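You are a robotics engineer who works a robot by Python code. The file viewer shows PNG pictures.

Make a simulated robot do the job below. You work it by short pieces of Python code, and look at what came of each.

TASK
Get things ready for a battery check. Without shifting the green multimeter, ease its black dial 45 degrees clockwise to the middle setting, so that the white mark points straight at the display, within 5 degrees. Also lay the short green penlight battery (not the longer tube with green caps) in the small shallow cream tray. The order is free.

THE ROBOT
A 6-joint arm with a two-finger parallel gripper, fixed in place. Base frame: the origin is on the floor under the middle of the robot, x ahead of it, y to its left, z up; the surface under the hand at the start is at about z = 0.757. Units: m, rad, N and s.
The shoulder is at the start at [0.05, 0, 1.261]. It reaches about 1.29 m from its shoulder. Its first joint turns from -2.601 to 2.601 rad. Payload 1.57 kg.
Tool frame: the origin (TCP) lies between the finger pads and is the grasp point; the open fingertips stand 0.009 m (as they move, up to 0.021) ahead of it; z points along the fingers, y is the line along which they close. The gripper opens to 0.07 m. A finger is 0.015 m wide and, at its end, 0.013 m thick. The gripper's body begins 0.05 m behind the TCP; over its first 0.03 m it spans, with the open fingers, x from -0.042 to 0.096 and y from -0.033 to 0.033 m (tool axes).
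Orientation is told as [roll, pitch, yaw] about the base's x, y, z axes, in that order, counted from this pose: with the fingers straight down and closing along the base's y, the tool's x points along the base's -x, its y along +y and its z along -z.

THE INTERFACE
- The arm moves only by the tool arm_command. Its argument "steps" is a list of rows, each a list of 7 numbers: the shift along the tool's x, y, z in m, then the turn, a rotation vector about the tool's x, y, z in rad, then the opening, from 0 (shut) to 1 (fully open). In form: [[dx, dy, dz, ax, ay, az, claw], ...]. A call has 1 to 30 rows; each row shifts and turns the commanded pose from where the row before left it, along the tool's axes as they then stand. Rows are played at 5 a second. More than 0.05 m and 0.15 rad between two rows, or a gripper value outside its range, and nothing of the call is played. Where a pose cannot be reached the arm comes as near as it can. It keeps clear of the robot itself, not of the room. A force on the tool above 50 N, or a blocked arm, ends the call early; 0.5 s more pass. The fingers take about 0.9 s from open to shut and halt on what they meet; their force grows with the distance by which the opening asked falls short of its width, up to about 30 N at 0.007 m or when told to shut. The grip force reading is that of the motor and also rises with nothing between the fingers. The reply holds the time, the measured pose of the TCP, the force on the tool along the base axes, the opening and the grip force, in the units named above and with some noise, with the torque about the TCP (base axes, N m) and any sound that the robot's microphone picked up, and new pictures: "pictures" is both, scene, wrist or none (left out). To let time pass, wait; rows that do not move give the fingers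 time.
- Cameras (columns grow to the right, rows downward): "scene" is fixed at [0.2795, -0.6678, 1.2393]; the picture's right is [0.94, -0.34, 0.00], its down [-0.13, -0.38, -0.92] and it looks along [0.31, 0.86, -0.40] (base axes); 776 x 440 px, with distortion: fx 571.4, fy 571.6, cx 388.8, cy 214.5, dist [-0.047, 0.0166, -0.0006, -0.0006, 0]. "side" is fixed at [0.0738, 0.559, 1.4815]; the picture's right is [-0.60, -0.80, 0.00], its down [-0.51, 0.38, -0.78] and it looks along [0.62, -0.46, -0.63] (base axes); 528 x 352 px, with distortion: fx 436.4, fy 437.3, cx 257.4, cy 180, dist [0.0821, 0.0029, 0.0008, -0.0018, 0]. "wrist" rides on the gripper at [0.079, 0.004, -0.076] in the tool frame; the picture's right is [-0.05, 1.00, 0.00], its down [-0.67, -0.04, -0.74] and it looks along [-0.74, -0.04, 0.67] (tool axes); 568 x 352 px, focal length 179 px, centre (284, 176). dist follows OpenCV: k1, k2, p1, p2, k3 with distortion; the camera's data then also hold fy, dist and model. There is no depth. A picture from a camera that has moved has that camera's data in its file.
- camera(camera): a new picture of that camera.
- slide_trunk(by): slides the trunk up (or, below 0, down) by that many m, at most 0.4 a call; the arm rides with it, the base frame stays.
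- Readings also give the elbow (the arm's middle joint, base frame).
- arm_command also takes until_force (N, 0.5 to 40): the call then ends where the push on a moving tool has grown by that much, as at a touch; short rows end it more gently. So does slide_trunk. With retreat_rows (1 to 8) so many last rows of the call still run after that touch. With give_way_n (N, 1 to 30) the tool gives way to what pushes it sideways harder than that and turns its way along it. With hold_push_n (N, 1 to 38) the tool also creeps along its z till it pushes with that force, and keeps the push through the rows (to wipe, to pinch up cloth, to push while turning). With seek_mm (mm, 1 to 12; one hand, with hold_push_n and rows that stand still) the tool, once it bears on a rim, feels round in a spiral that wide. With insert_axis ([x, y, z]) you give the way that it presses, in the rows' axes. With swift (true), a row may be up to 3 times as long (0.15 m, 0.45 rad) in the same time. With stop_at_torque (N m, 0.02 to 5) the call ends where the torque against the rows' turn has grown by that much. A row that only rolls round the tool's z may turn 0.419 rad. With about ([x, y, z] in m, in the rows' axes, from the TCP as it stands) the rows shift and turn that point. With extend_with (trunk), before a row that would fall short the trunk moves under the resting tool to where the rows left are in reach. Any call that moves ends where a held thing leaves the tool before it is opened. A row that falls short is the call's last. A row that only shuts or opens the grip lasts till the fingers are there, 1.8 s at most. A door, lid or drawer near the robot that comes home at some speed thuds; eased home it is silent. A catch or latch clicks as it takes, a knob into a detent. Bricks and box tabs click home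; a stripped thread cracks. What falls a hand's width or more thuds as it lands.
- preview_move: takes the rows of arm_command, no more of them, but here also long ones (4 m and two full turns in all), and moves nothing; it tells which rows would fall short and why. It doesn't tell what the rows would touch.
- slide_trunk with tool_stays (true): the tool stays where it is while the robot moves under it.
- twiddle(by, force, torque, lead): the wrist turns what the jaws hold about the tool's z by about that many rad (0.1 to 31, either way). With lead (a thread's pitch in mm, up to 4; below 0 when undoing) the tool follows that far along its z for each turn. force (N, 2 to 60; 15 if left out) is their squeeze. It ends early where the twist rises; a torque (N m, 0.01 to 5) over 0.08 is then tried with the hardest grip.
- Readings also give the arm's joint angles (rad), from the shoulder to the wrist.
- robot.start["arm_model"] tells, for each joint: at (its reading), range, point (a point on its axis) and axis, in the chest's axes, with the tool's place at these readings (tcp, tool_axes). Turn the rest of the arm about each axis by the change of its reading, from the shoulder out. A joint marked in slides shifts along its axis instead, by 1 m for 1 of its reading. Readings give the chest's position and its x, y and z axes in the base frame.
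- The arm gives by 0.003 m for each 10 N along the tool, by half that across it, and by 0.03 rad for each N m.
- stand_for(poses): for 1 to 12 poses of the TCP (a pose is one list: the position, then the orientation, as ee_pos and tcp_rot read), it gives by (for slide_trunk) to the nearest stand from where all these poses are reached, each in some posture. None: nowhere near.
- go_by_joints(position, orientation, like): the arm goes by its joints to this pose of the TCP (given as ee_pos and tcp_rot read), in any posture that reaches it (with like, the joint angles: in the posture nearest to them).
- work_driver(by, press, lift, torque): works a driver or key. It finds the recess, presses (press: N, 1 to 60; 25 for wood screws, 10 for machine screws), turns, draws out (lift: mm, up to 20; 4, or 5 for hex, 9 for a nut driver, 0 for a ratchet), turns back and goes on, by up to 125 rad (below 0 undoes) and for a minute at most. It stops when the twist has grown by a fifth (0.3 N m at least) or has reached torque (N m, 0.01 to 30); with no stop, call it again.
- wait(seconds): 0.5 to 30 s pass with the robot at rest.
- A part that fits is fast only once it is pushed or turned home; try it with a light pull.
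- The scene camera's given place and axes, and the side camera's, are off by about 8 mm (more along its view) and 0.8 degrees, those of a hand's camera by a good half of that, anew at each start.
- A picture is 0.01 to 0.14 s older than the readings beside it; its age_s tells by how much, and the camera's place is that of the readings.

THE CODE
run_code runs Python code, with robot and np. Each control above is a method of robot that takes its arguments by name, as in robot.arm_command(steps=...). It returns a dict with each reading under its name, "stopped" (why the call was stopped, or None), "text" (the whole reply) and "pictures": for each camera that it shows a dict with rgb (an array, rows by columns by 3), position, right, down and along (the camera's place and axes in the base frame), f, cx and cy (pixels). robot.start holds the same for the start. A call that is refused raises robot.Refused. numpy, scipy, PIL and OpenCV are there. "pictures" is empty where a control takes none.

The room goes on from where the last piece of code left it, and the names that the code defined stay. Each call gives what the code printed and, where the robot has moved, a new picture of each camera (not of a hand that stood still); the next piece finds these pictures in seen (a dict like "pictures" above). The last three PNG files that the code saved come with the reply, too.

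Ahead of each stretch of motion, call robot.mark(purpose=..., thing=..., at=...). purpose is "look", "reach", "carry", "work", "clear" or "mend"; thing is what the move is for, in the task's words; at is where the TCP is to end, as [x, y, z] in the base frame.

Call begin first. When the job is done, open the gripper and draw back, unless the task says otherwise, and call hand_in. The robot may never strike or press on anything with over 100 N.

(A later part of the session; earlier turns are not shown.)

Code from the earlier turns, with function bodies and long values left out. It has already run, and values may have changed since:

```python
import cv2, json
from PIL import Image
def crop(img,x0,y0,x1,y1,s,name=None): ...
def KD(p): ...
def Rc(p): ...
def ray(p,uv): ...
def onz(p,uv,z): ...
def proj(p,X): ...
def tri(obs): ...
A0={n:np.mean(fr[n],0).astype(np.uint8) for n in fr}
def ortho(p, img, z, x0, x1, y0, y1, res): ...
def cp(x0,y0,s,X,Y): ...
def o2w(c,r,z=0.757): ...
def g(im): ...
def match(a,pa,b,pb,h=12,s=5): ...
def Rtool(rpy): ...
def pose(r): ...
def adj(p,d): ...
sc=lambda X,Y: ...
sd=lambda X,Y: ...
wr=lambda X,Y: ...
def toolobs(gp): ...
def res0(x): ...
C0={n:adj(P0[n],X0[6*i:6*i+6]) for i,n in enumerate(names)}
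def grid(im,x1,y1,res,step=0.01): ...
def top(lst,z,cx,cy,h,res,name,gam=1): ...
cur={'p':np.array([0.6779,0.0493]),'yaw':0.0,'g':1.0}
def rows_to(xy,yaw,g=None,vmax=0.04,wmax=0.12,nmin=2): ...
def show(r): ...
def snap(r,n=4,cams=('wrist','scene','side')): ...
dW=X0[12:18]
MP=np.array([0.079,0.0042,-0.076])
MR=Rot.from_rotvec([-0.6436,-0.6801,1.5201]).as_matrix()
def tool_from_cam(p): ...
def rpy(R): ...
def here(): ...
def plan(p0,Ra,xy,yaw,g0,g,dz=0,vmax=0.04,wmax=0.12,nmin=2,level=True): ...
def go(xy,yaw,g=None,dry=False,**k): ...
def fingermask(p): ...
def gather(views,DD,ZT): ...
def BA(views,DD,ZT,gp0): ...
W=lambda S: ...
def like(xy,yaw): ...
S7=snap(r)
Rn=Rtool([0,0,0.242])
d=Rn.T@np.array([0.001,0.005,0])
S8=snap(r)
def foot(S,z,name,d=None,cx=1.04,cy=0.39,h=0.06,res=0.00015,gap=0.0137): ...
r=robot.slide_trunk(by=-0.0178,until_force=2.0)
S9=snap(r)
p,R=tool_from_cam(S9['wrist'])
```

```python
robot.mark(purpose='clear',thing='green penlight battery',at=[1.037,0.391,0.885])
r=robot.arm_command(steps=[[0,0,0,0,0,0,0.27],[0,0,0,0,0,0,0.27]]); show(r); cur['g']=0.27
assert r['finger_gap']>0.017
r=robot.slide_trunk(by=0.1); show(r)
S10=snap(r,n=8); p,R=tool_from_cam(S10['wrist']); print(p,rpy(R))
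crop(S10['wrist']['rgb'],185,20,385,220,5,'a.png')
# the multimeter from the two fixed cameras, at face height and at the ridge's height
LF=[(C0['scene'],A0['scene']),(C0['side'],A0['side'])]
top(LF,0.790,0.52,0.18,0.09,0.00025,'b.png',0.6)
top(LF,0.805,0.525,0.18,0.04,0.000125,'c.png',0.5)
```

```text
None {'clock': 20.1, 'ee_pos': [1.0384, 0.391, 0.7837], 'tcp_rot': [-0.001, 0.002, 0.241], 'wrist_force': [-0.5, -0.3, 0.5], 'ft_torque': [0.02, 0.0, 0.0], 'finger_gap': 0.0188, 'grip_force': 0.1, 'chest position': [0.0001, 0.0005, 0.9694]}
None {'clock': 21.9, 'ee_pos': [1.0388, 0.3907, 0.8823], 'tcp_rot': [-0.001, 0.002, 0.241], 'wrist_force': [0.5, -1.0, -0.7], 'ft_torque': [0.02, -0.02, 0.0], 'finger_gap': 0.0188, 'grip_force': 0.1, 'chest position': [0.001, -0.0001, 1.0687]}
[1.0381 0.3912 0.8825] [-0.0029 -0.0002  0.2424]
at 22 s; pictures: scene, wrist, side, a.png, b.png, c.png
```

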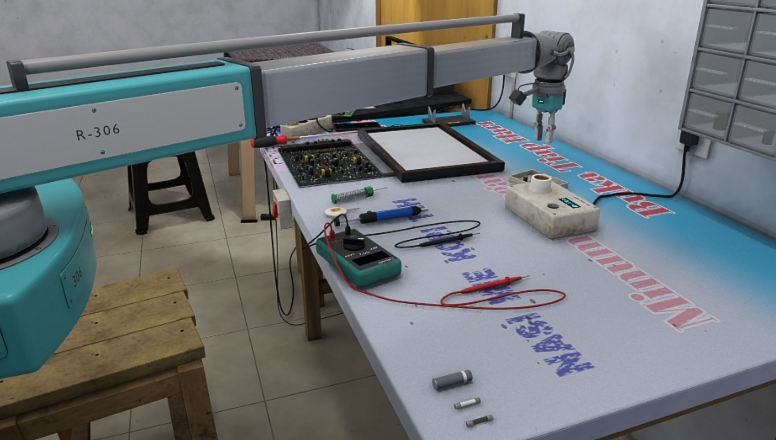

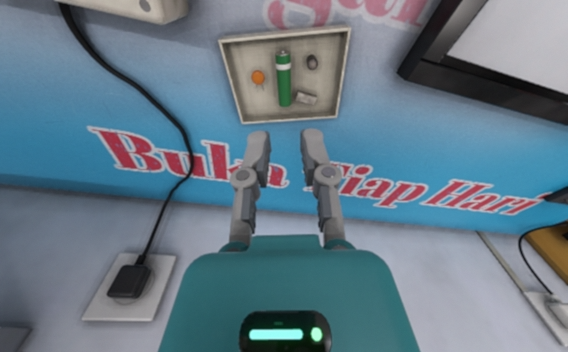

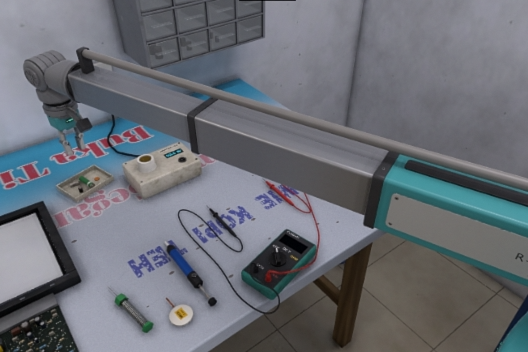

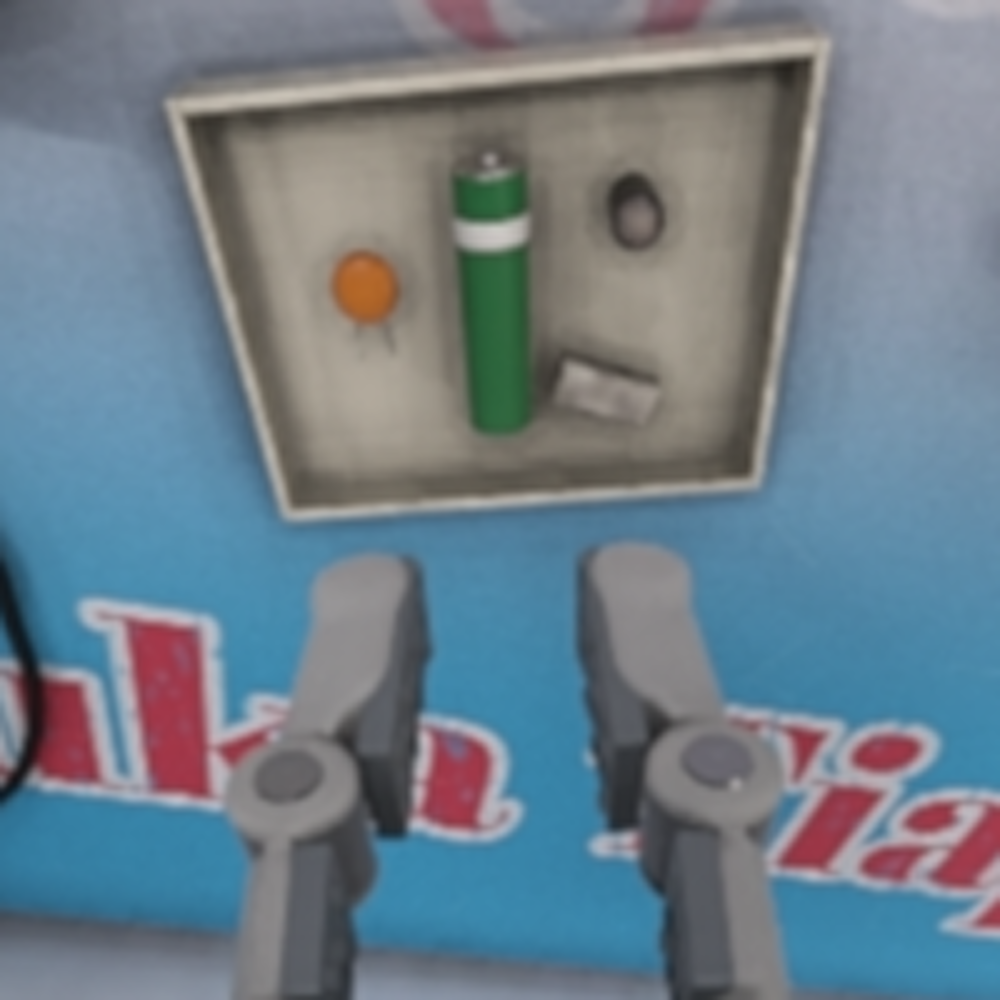

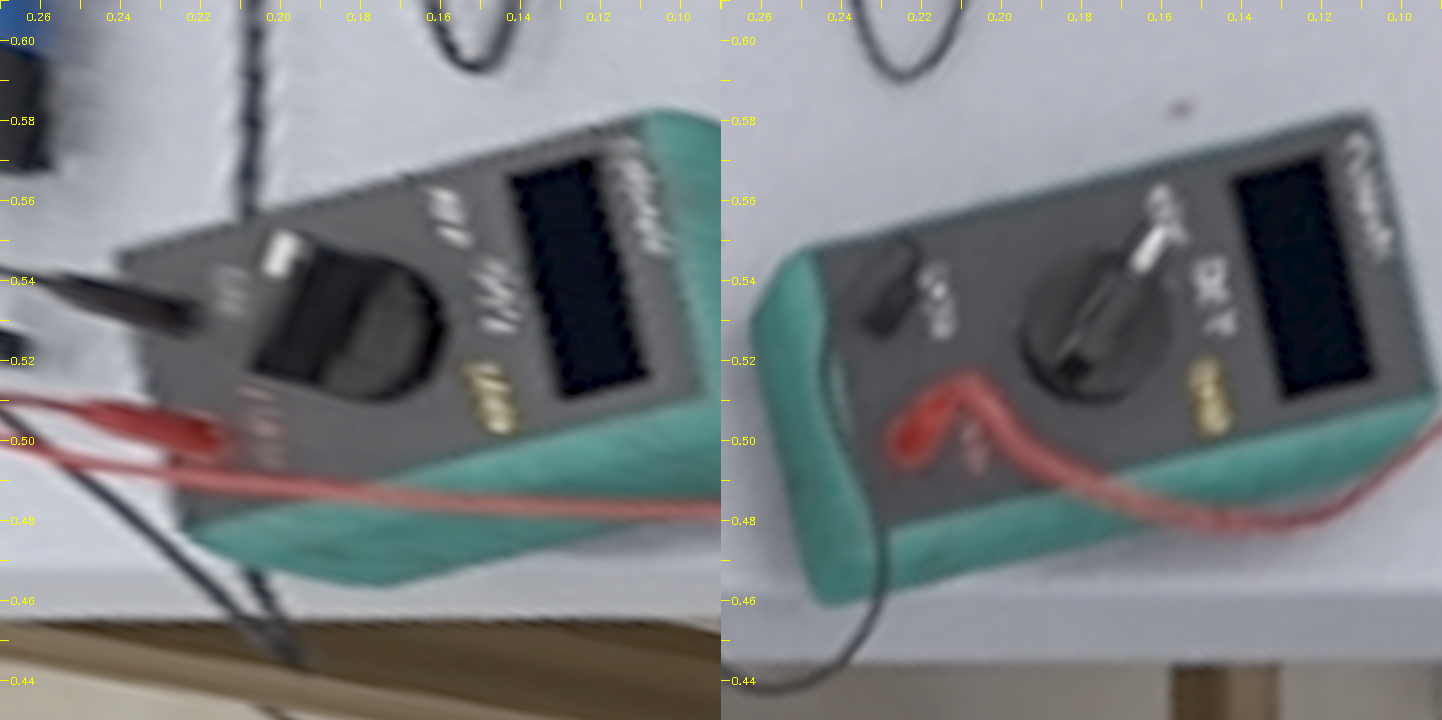

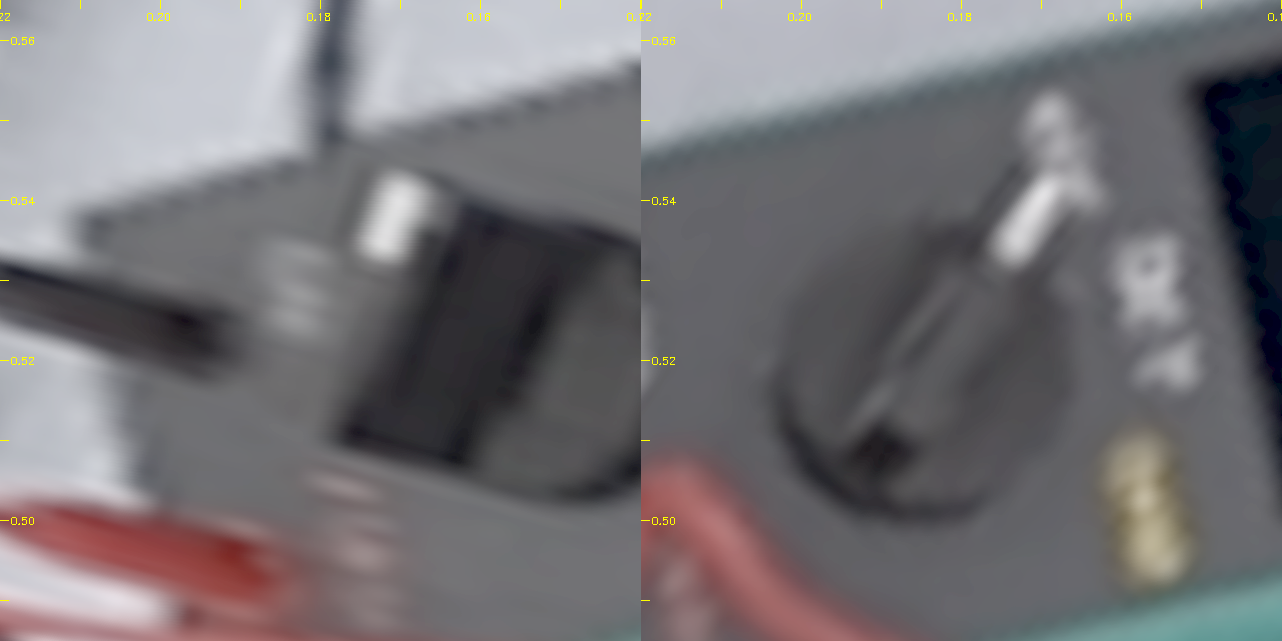

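```python
tgt=[0.527,0.1775]; yw=float(np.radians(-30))
robot.mark(purpose='reach',thing='black dial of the green multimeter',at=[0.527,0.1775,0.818])
r=robot.go_by_joints(position=[*tgt,0.8827],orientation=[0,0,yw],like=like(tgt,yw)); print(r['text'])
S11=snap(r,n=8); p,R=tool_from_cam(S11['wrist']); print(p,rpy(R))
crop((255*(S11['wrist']['rgb']/255.)**0.6).astype(np.uint8),165,0,385,200,5,'a.png')
top([(adj(S11['wrist'],dW),S11['wrist']['rgb'])],0.7905,0.527,0.1775,0.09,0.0002,'b.png',0.6)
top([(adj(S11['wrist'],dW),S11['wrist']['rgb'])],0.805,0.527,0.1775,0.04,0.0001,'c.png',0.5)
```

```text
clock: 25.4
ee_pos: [0.5259, 0.1784, 0.8836]
tcp_rot: [0.002, -0.001, -0.52]
wrist_force: [-0.5, -0.1, -0.7]
ft_torque: [-0.02, 0.0, 0.01]
finger_gap: 0.0188
grip_force: 0.0
joint angles: [-0.356, 0.0, 0.023, 0.005, 0.0, -1.567, 0.878]
elbow: [0.4325, 0.1431, 1.0687]
trunk travel left (down, up): [-0.565, 0.405]
chest position: [0.0007, -0.0001, 1.0691]
chest axes: [[1.0, 0.0, 0.0], [0.0, 1.0, -0.0001], [0.0, 0.0001, 1.0]]
[0.5276 0.1775 0.8839] [ 0.0037 -0.0016 -0.5169]
at 25 s; pictures: scene, wrist, side, a.png, b.png, c.png
```

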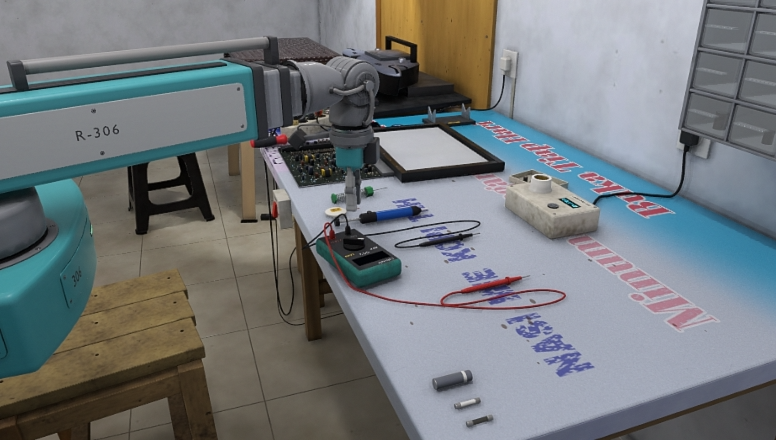

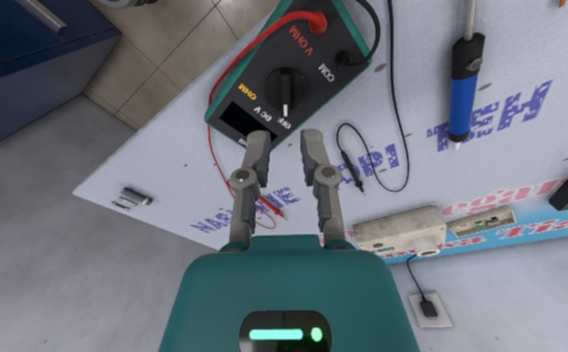

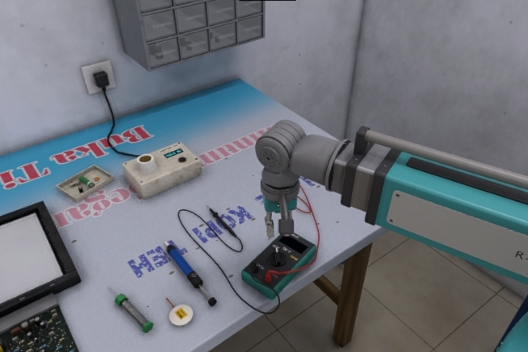

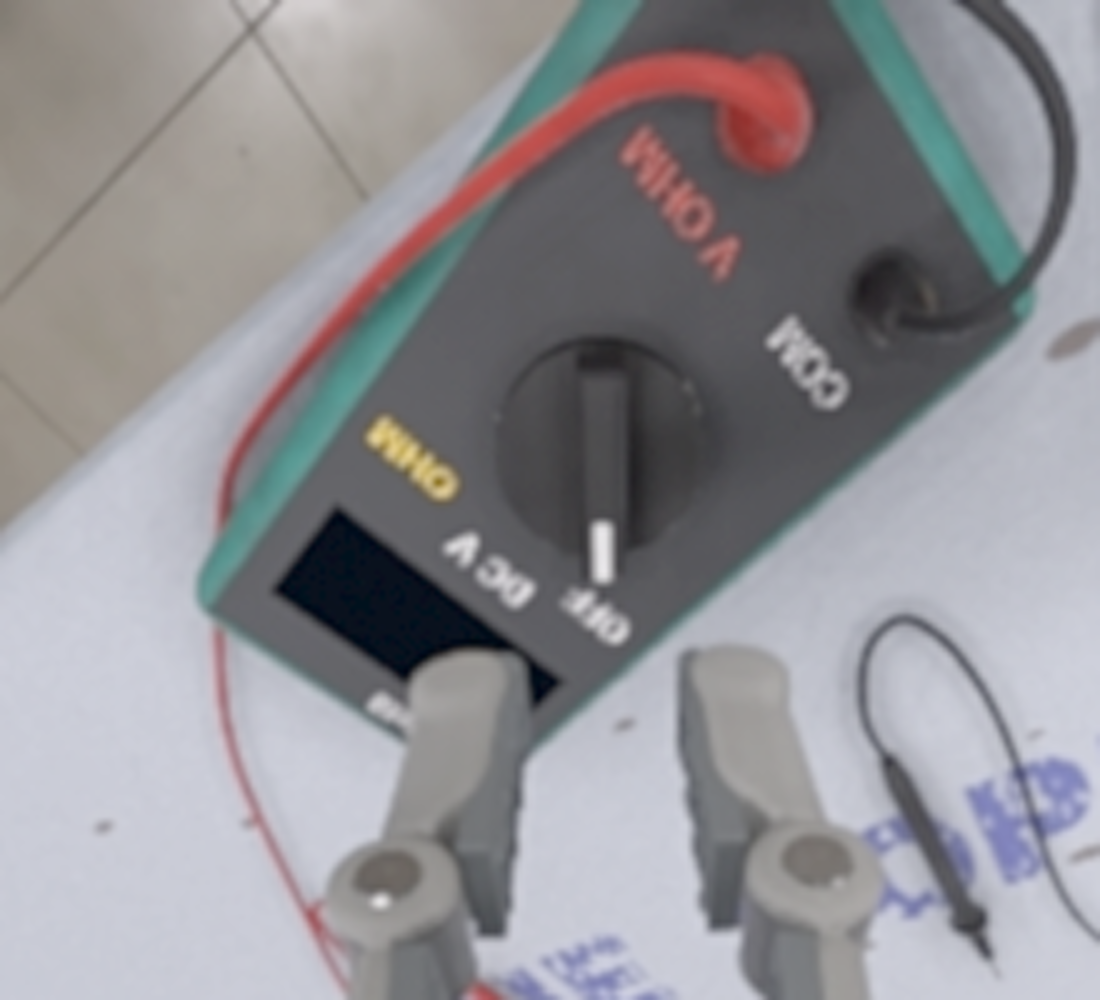

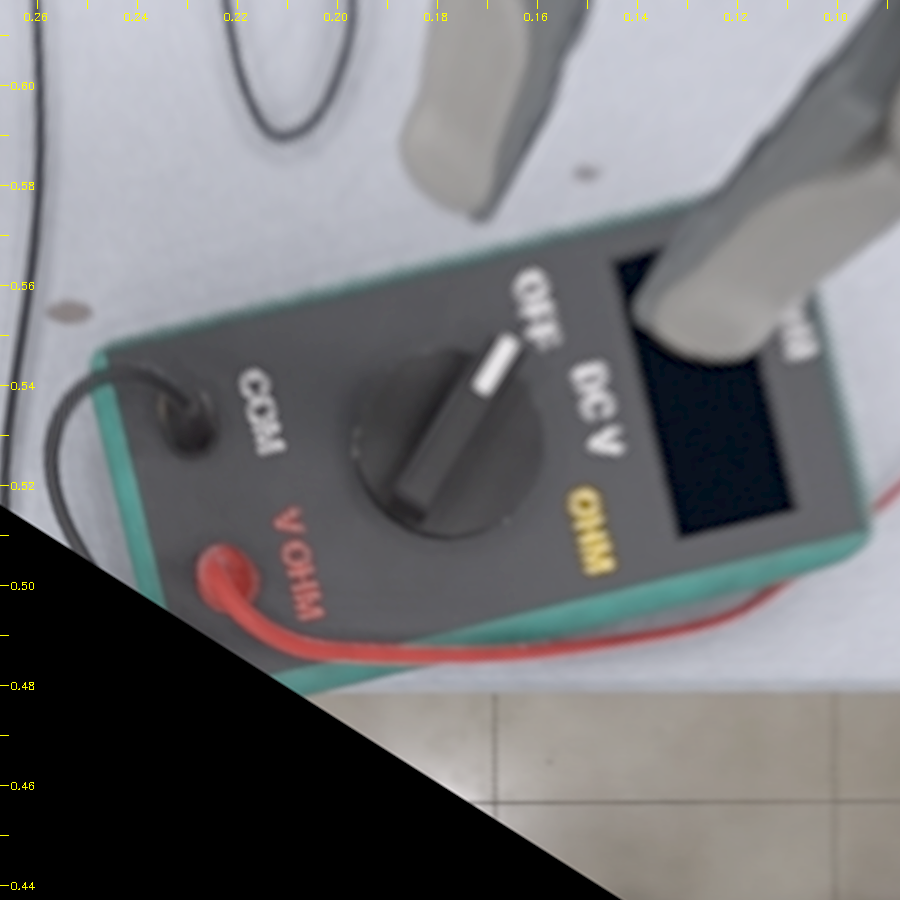

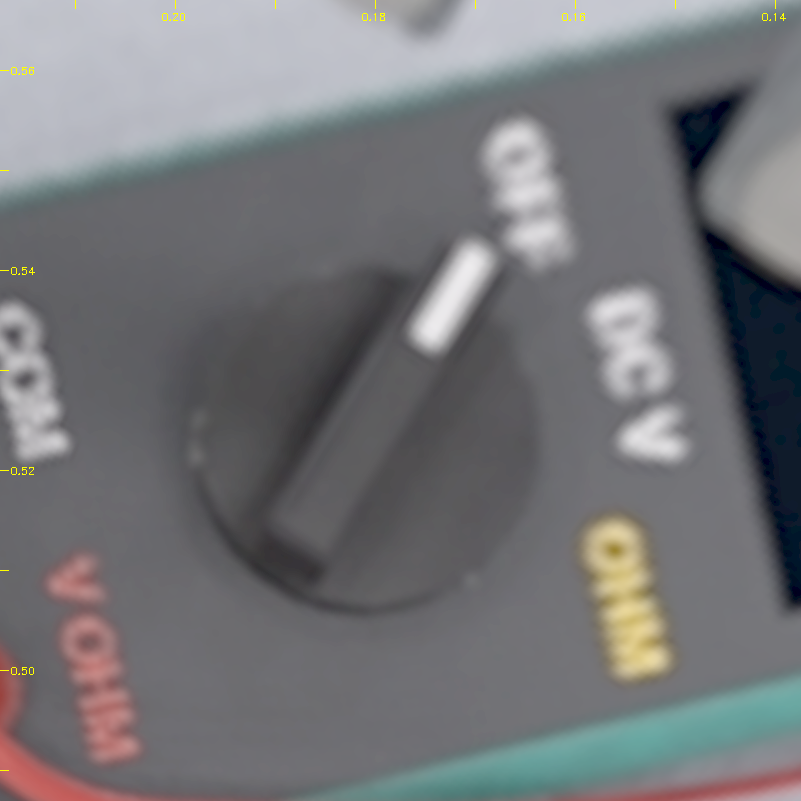

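```python
r=robot.slide_trunk(by=-0.047); show(r)
S12=snap(r,n=10); p,R=tool_from_cam(S12['wrist']); print(p,rpy(R))
gam=lambda im,k=0.55:(255*(im/255.)**k).astype(np.uint8)
crop(gam(S12['wrist']['rgb']),225,60,345,180,8,'a.png')
LW=[(adj(S['wrist'],dW),S['wrist']['rgb']) for S in (S11,S12)]
top(LW,0.7905,0.527,0.1775,0.075,0.0002,'b.png',0.6)
top(LW,0.805,0.527,0.1775,0.035,0.0001,'c.png',0.5)
```

```text
None {'clock': 26.5, 'ee_pos': [0.5266, 0.1773, 0.8372], 'tcp_rot': [0.002, -0.001, -0.52], 'wrist_force': [0.5, 0.3, -0.6], 'ft_torque': [-0.01, -0.01, -0.02], 'finger_gap': 0.0188, 'grip_force': 0.1, 'chest position': [0.0013, 0.0002, 1.0226]}
[0.5261 0.1789 0.8376] [ 0.002  -0.0001 -0.518 ]
at 27 s; pictures: scene, wrist, side, a.png, b.png, c.png
```

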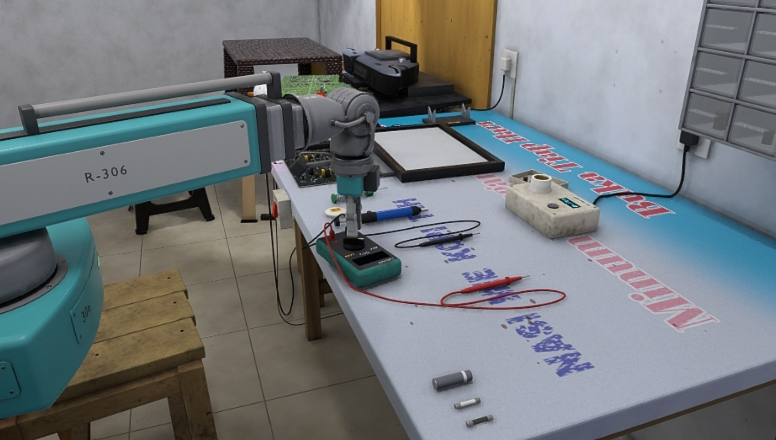

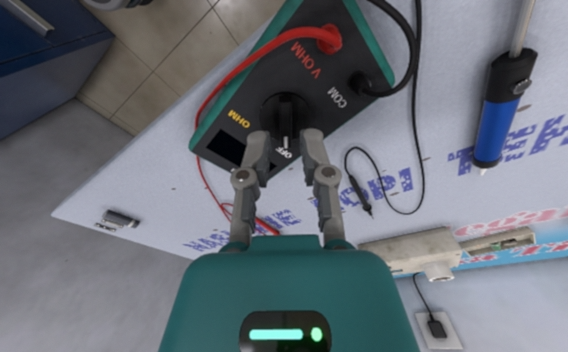

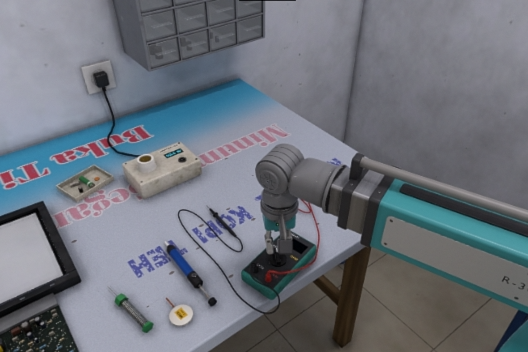

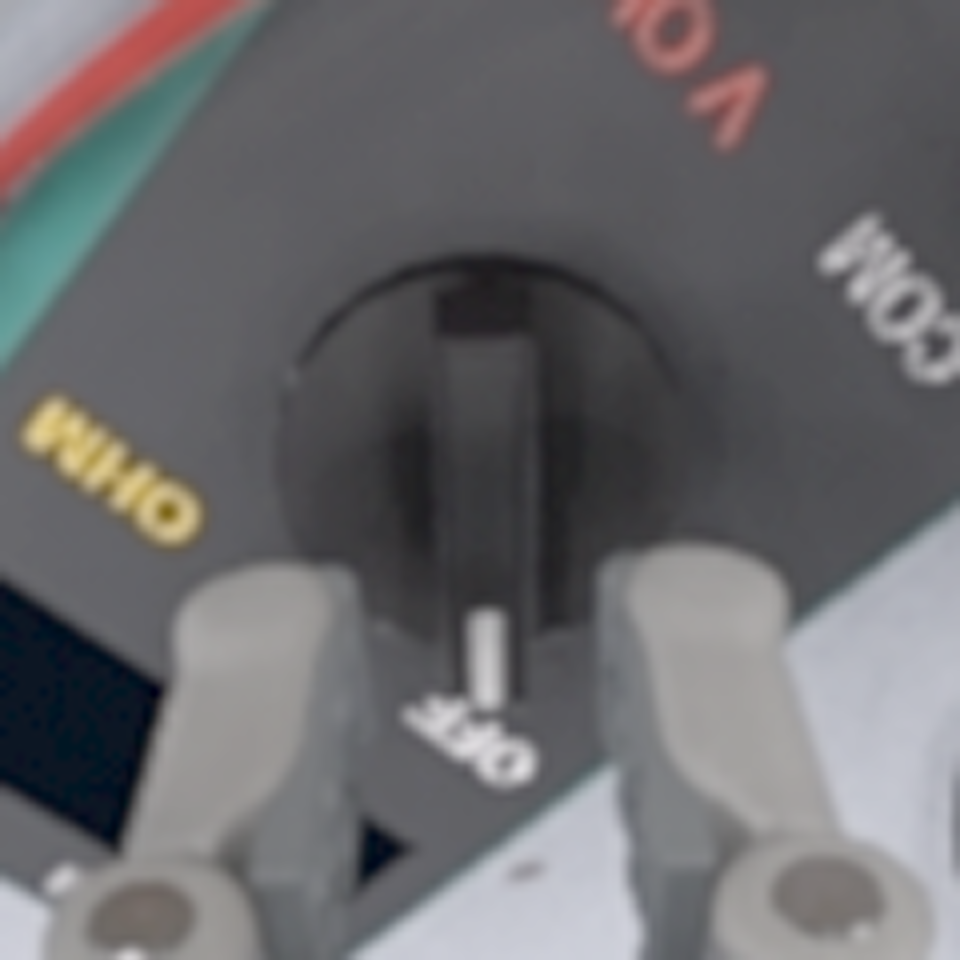

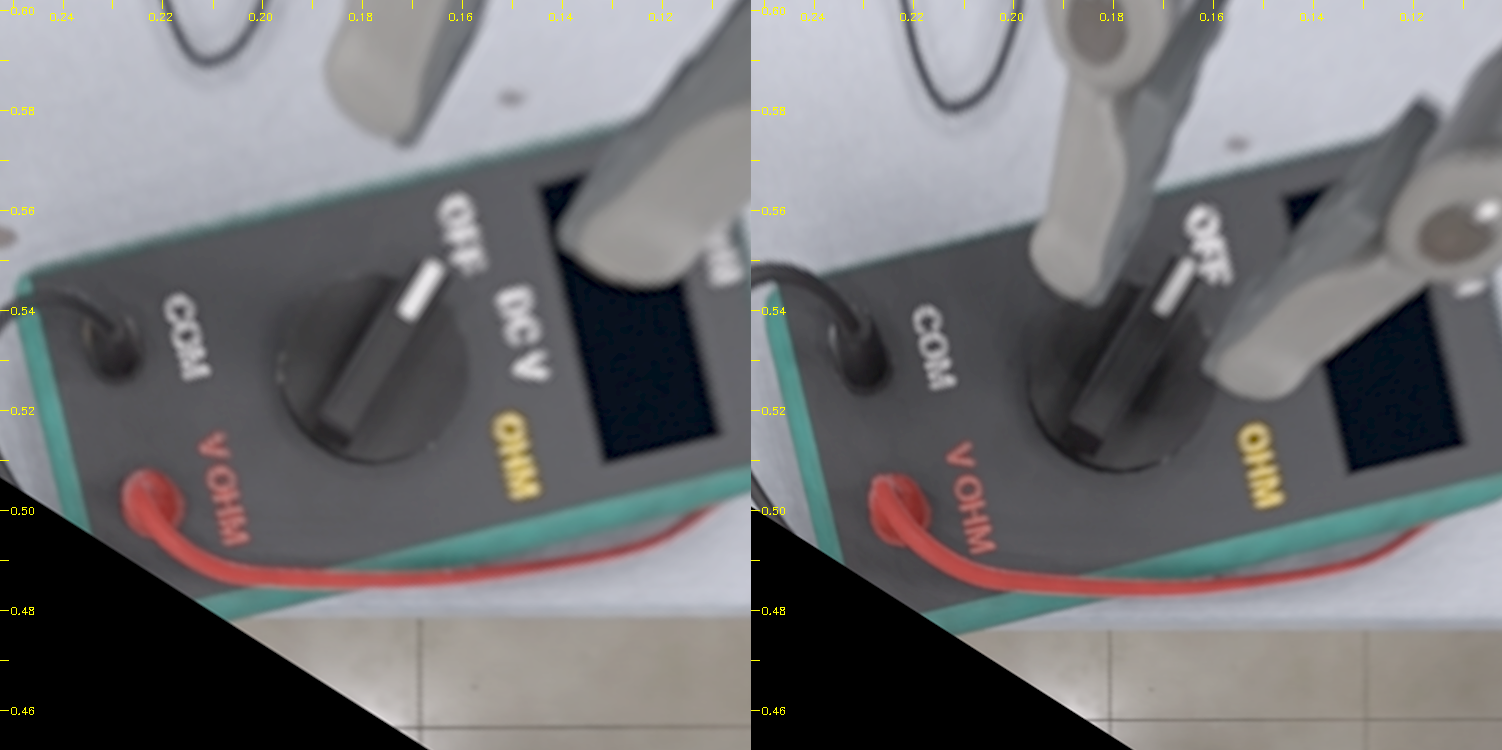

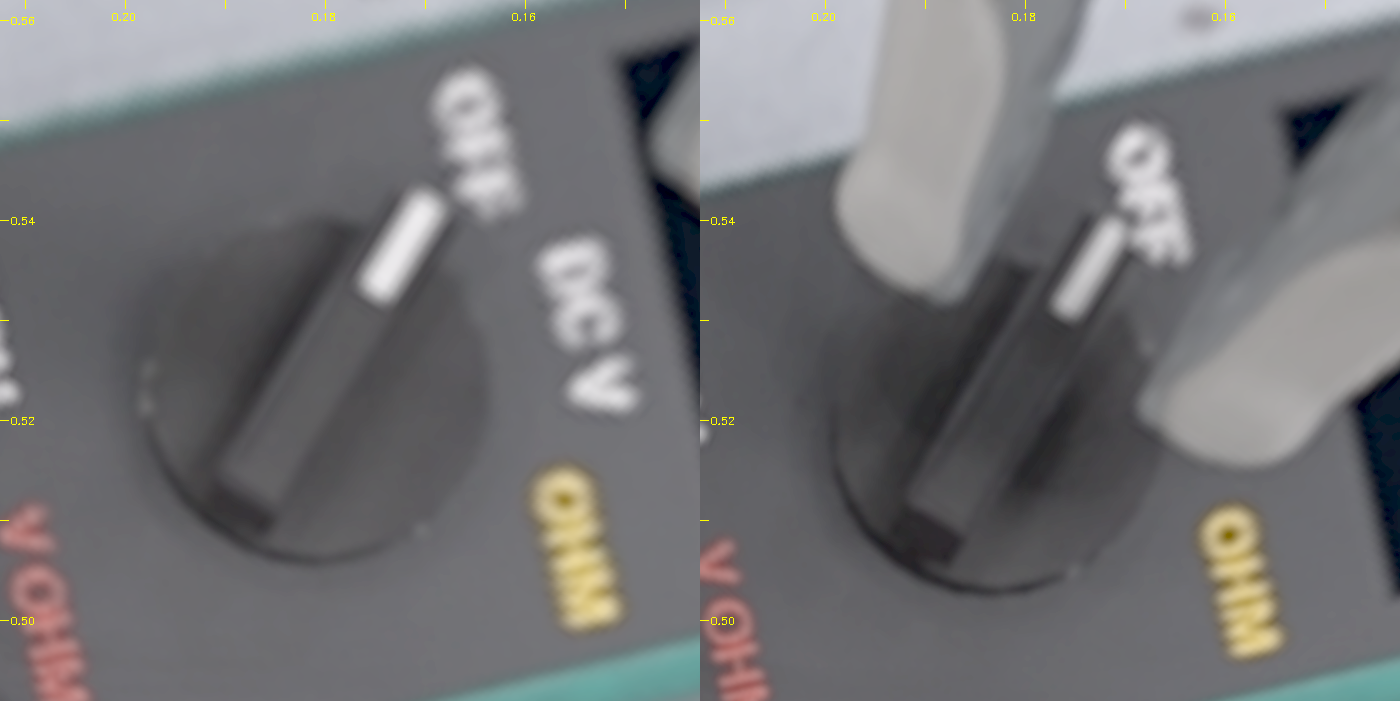

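```python
r=robot.slide_trunk(by=-0.018,until_force=4); print(r['text'])
S13=snap(r,n=10); p,R=tool_from_cam(S13['wrist']); print(p,rpy(R))
crop(gam(S13['wrist']['rgb']),225,70,345,190,8,'a.png')
def toolview(S,zs,name,h=0.035,res=0.0001,k=0.5):
    # top view in the tool's own frame (picture up = -tool x), at depth z ahead of the TCP
    p=dict(S['wrist']); Rw=Rtool([0,0,0]); p['position']=Rw@MP; p['right'],p['down'],p['along']=(Rw@MR).T
    c=adj(p,dW); ims=[]
    for z in zs:
        o=gam(ortho(c,p['rgb'],-z,-h,h,-h,h,res),k); n=o.shape[0]//2
        o=grid(o,h,h,res); cv2.line(o,(n,0),(n,2*n),(255,0,0),1); cv2.line(o,(0,n),(2*n,n),(255,0,0),1); ims.append(o)
    Image.fromarray(np.hstack(ims)).save(name)
toolview(S13,[0.014,0.024],'b.png')
Image.fromarray(np.hstack([gam(crop(S13['scene']['rgb'],320,205,390,275,11)),gam(crop(S13['side']['rgb'],245,220,315,290,11))])).save('c.png')
```

```text
clock: 28.1
ee_pos: [0.5271, 0.1772, 0.8192]
tcp_rot: [0.002, -0.001, -0.52]
wrist_force: [0.0, -0.3, 0.0]
ft_torque: [0.02, 0.01, 0.0]
finger_gap: 0.0188
grip_force: 0.0
joint angles: [-0.356, 0.0, 0.023, 0.005, 0.0, -1.567, 0.878]
elbow: [0.432, 0.1429, 1.0041]
trunk travel left (down, up): [-0.5, 0.47]
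chest position: [-0.0011, -0.0012, 1.0061]
chest axes: [[1.0, 0.0, -0.0001], [0.0, 1.0, 0.0], [0.0001, 0.0, 1.0]]
[0.5258 0.1779 0.8187] [ 0.0005 -0.0015 -0.518 ]
at 28 s; pictures: scene, wrist, side, a.png, b.png, c.png
```

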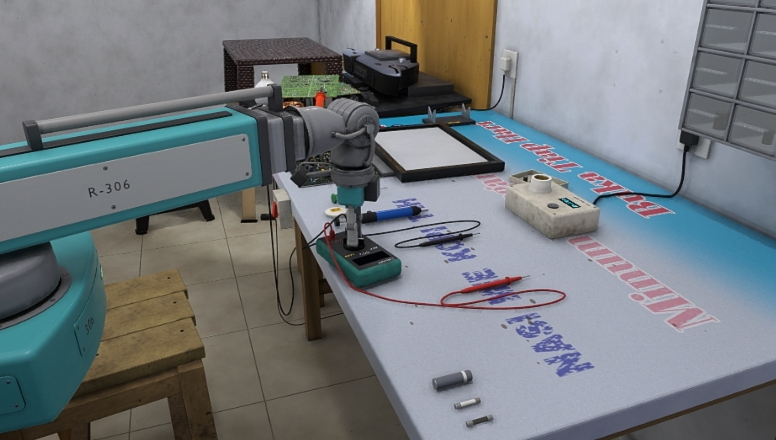

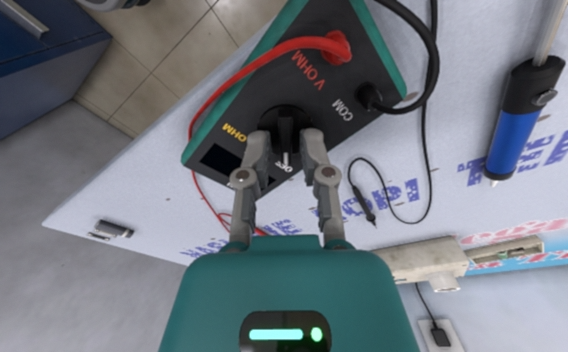

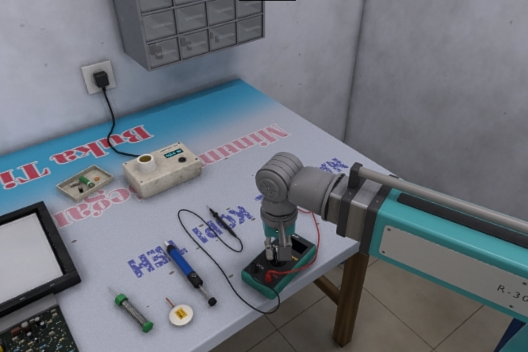

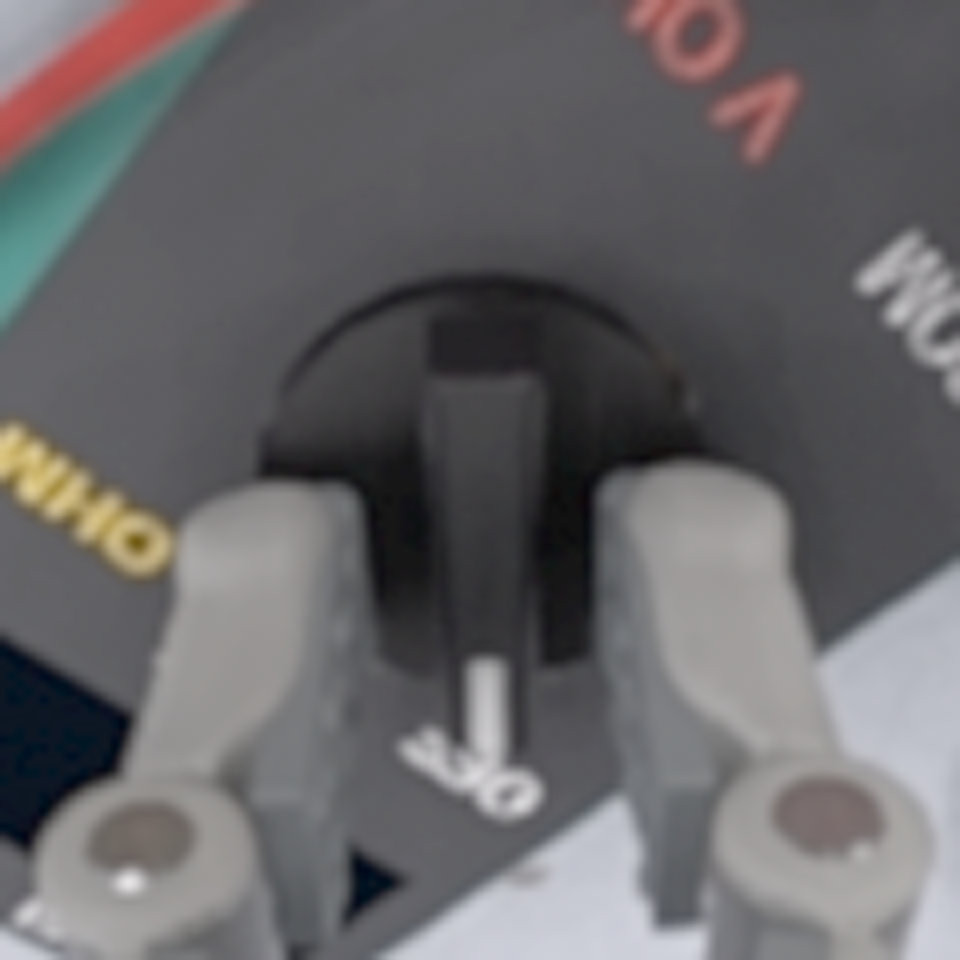

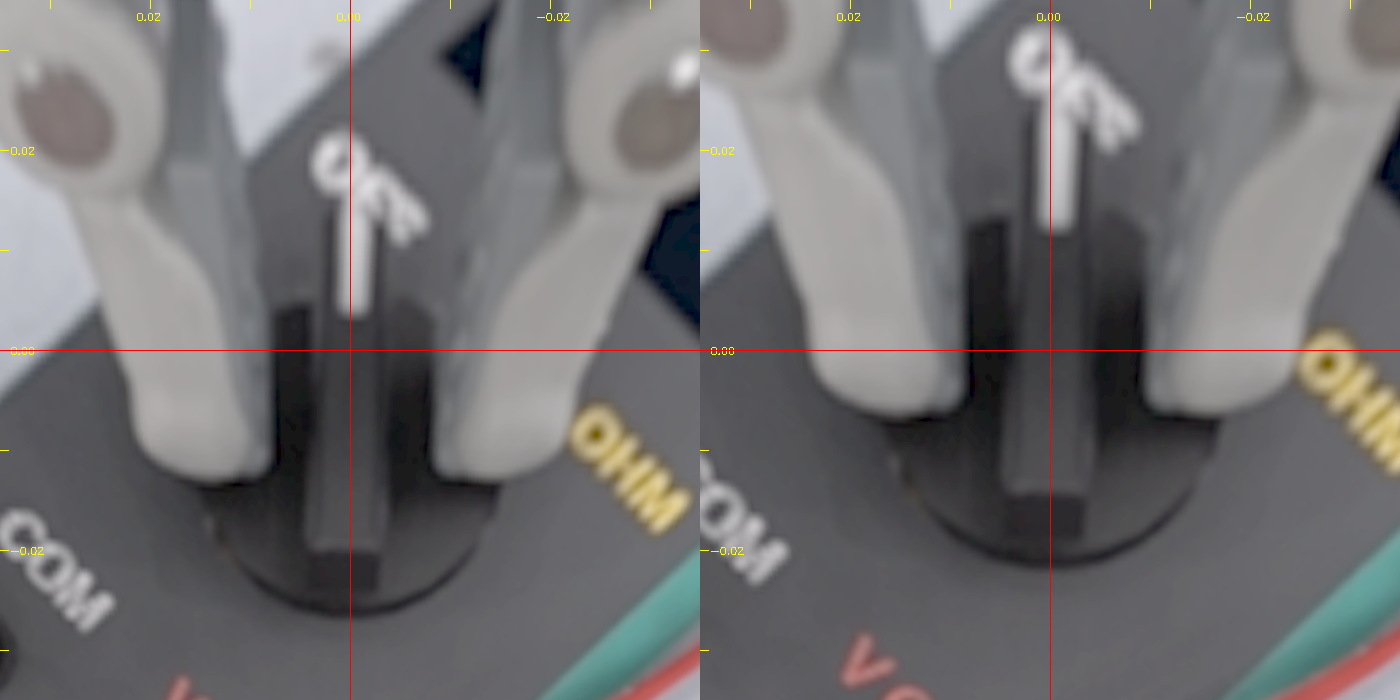

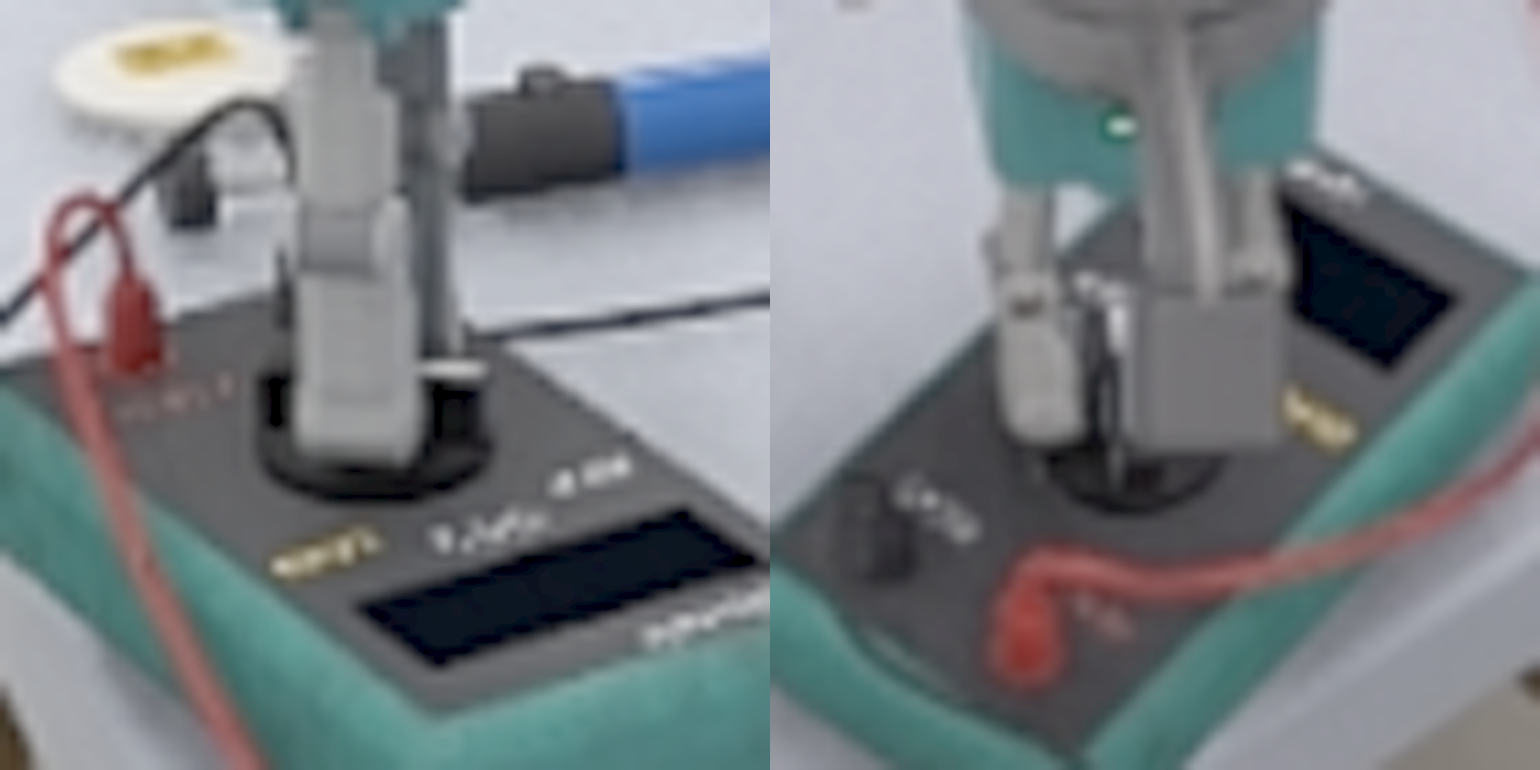

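```python
r=robot.arm_command(steps=[[0.001,0.0003,0,0,0,0.024,0.2],[0,0,0,0,0,0,0.12],[0,0,0,0,0,0,0.04],[0,0,0,0,0,0,0.04],[0,0,0,0,0,0,0.04]]); print(r['text']); cur['g']=0.04
S14=snap(r,n=8); p,R=tool_from_cam(S14['wrist']); print(p,rpy(R))
toolview(S14,[0.015,0.029],'b.png',h=0.05,res=0.00014)
def meter_shift(S,Sref=None):
    out={}
    for n,box in (('scene',(372,256,404,288)),('scene',(314,238,334,262)),('side',(240,266,266,298)),('side',(304,236,320,262))):
        a=cv2.cvtColor((A0[n] if Sref is None else Sref[n]['rgb']),cv2.COLOR_RGB2GRAY).astype(np.float32); b=cv2.cvtColor(S[n]['rgb'],cv2.COLOR_RGB2GRAY).astype(np.float32)
        x0,y0,x1,y1=box; Wm=np.array([[1,0,x0],[0,1,y0]],np.float32)
        try:
            cc,Wm=cv2.findTransformECC(a[y0:y1,x0:x1].copy(),b,Wm,cv2.MOTION_TRANSLATION,(3,100,1e-5),None,1); out[(n,x0)]=(round(float(Wm[0,2]-x0),2),round(float(Wm[1,2]-y0),2),round(cc,3))
        except Exception as e: out[(n,x0)]=None
    print(out)
meter_shift(S13); meter_shift(S14)
```

```text
clock: 29.6
ee_pos: [0.5265, 0.1795, 0.819]
tcp_rot: [0.002, -0.001, -0.547]
wrist_force: [0.2, 0.3, -0.2]
mean force: [0.08, -0.1, 0.15]
ft_torque: [0.05, 0.0, -0.02]
finger_gap: 0.0081
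grip_force: 23.0
joint angles: [-0.358, 0.0, 0.023, 0.005, 0.0, -1.567, 0.904]
elbow: [0.4351, 0.1414, 1.006]
joints allow a turn about the tool's z of: [2.094, -3.84]
trunk travel left (down, up): [-0.5, 0.47]
chest position: [-0.001, -0.0011, 1.0057]
chest axes: [[1.0, 0.0, -0.0002], [0.0, 1.0, -0.0001], [0.0002, 0.0001, 1.0]]
[0.5257 0.1773 0.8199] [ 0.0016 -0.0005 -0.5442]
{('scene', 372): (0.06, -0.11, 0.994), ('scene', 314): (-0.03, 0.0, 0.994), ('side', 240): (-0.07, -0.16, 0.989), ('side', 304): (-0.04, 0.0, 0.999)}
{('scene', 372): (0.23, -0.39, 0.985), ('scene', 314): (-0.22, -0.25, 0.981), ('side', 240): (0.13, -0.25, 0.986), ('side', 304): (-0.09, -0.35, 0.995)}
at 30 s; pictures: scene, wrist, side, b.png
```

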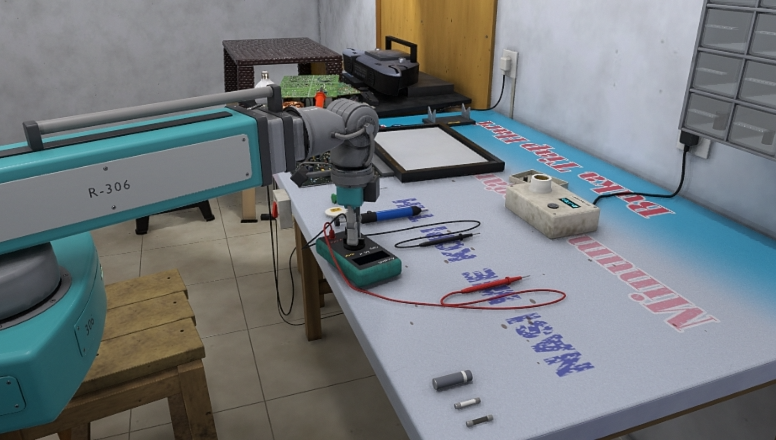

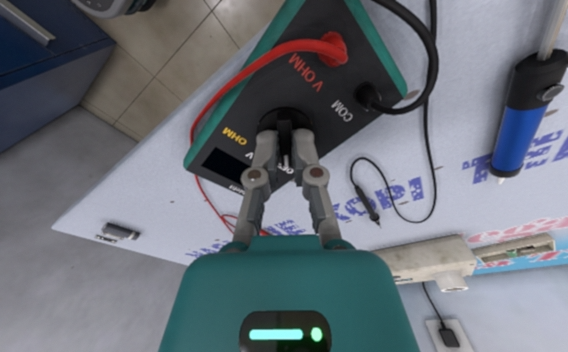

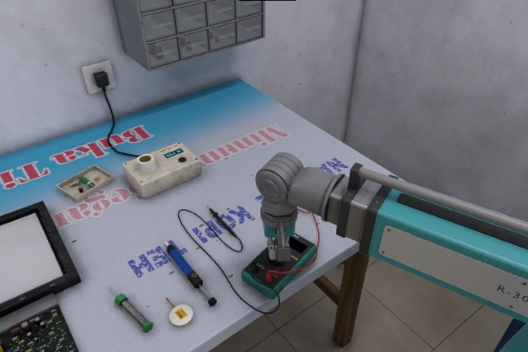

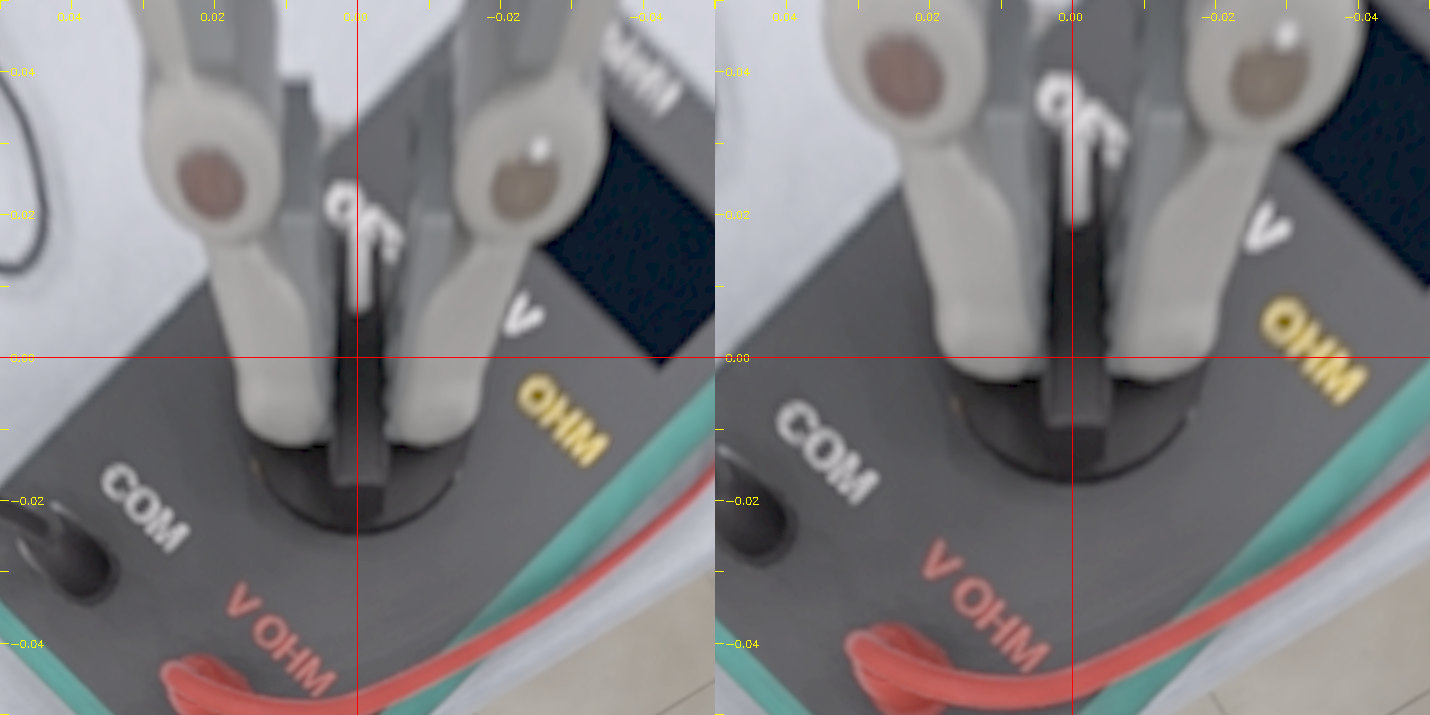

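```python
robot.mark(purpose='work',thing='black dial of the green multimeter',at=[0.526,0.178,0.819])
r=robot.arm_command(steps=[[0,0,0,0,0,a,0.04] for a in (0.03,0.045,0.045)],stop_at_torque=0.2); print(r['text'])
S15=snap(r,n=8); p,R=tool_from_cam(S15['wrist']); print(p,rpy(R))
toolview(S15,[0.015,0.029],'b.png',h=0.05,res=0.00014)
meter_shift(S15)
```

```text
clock: 30.5
ee_pos: [0.5258, 0.1782, 0.8191]
tcp_rot: [0.002, -0.001, -0.665]
wrist_force: [-0.1, -0.7, -0.6]
ft_torque: [0.02, 0.01, 0.01]
finger_gap: 0.0081
grip_force: 22.6
joint angles: [-0.358, 0.0, 0.023, 0.005, 0.0, -1.569, 1.023]
elbow: [0.4304, 0.1432, 1.0044]
joints allow a turn about the tool's z of: [1.92, -4.014]
trunk travel left (down, up): [-0.5, 0.47]
chest position: [-0.001, -0.0012, 1.0057]
chest axes: [[1.0, 0.0, -0.0002], [0.0, 1.0, 0.0], [0.0002, 0.0, 1.0]]
[0.5251 0.1783 0.8193] [ 0.0018 -0.0001 -0.6644]
{('scene', 372): (-3.24, 1.2, 0.978), ('scene', 314): (0.91, -0.07, 0.854), ('side', 240): (-0.72, -1.51, 0.976), ('side', 304): (0.76, 1.05, 0.905)}
at 30 s; pictures: scene, wrist, side, b.png
```

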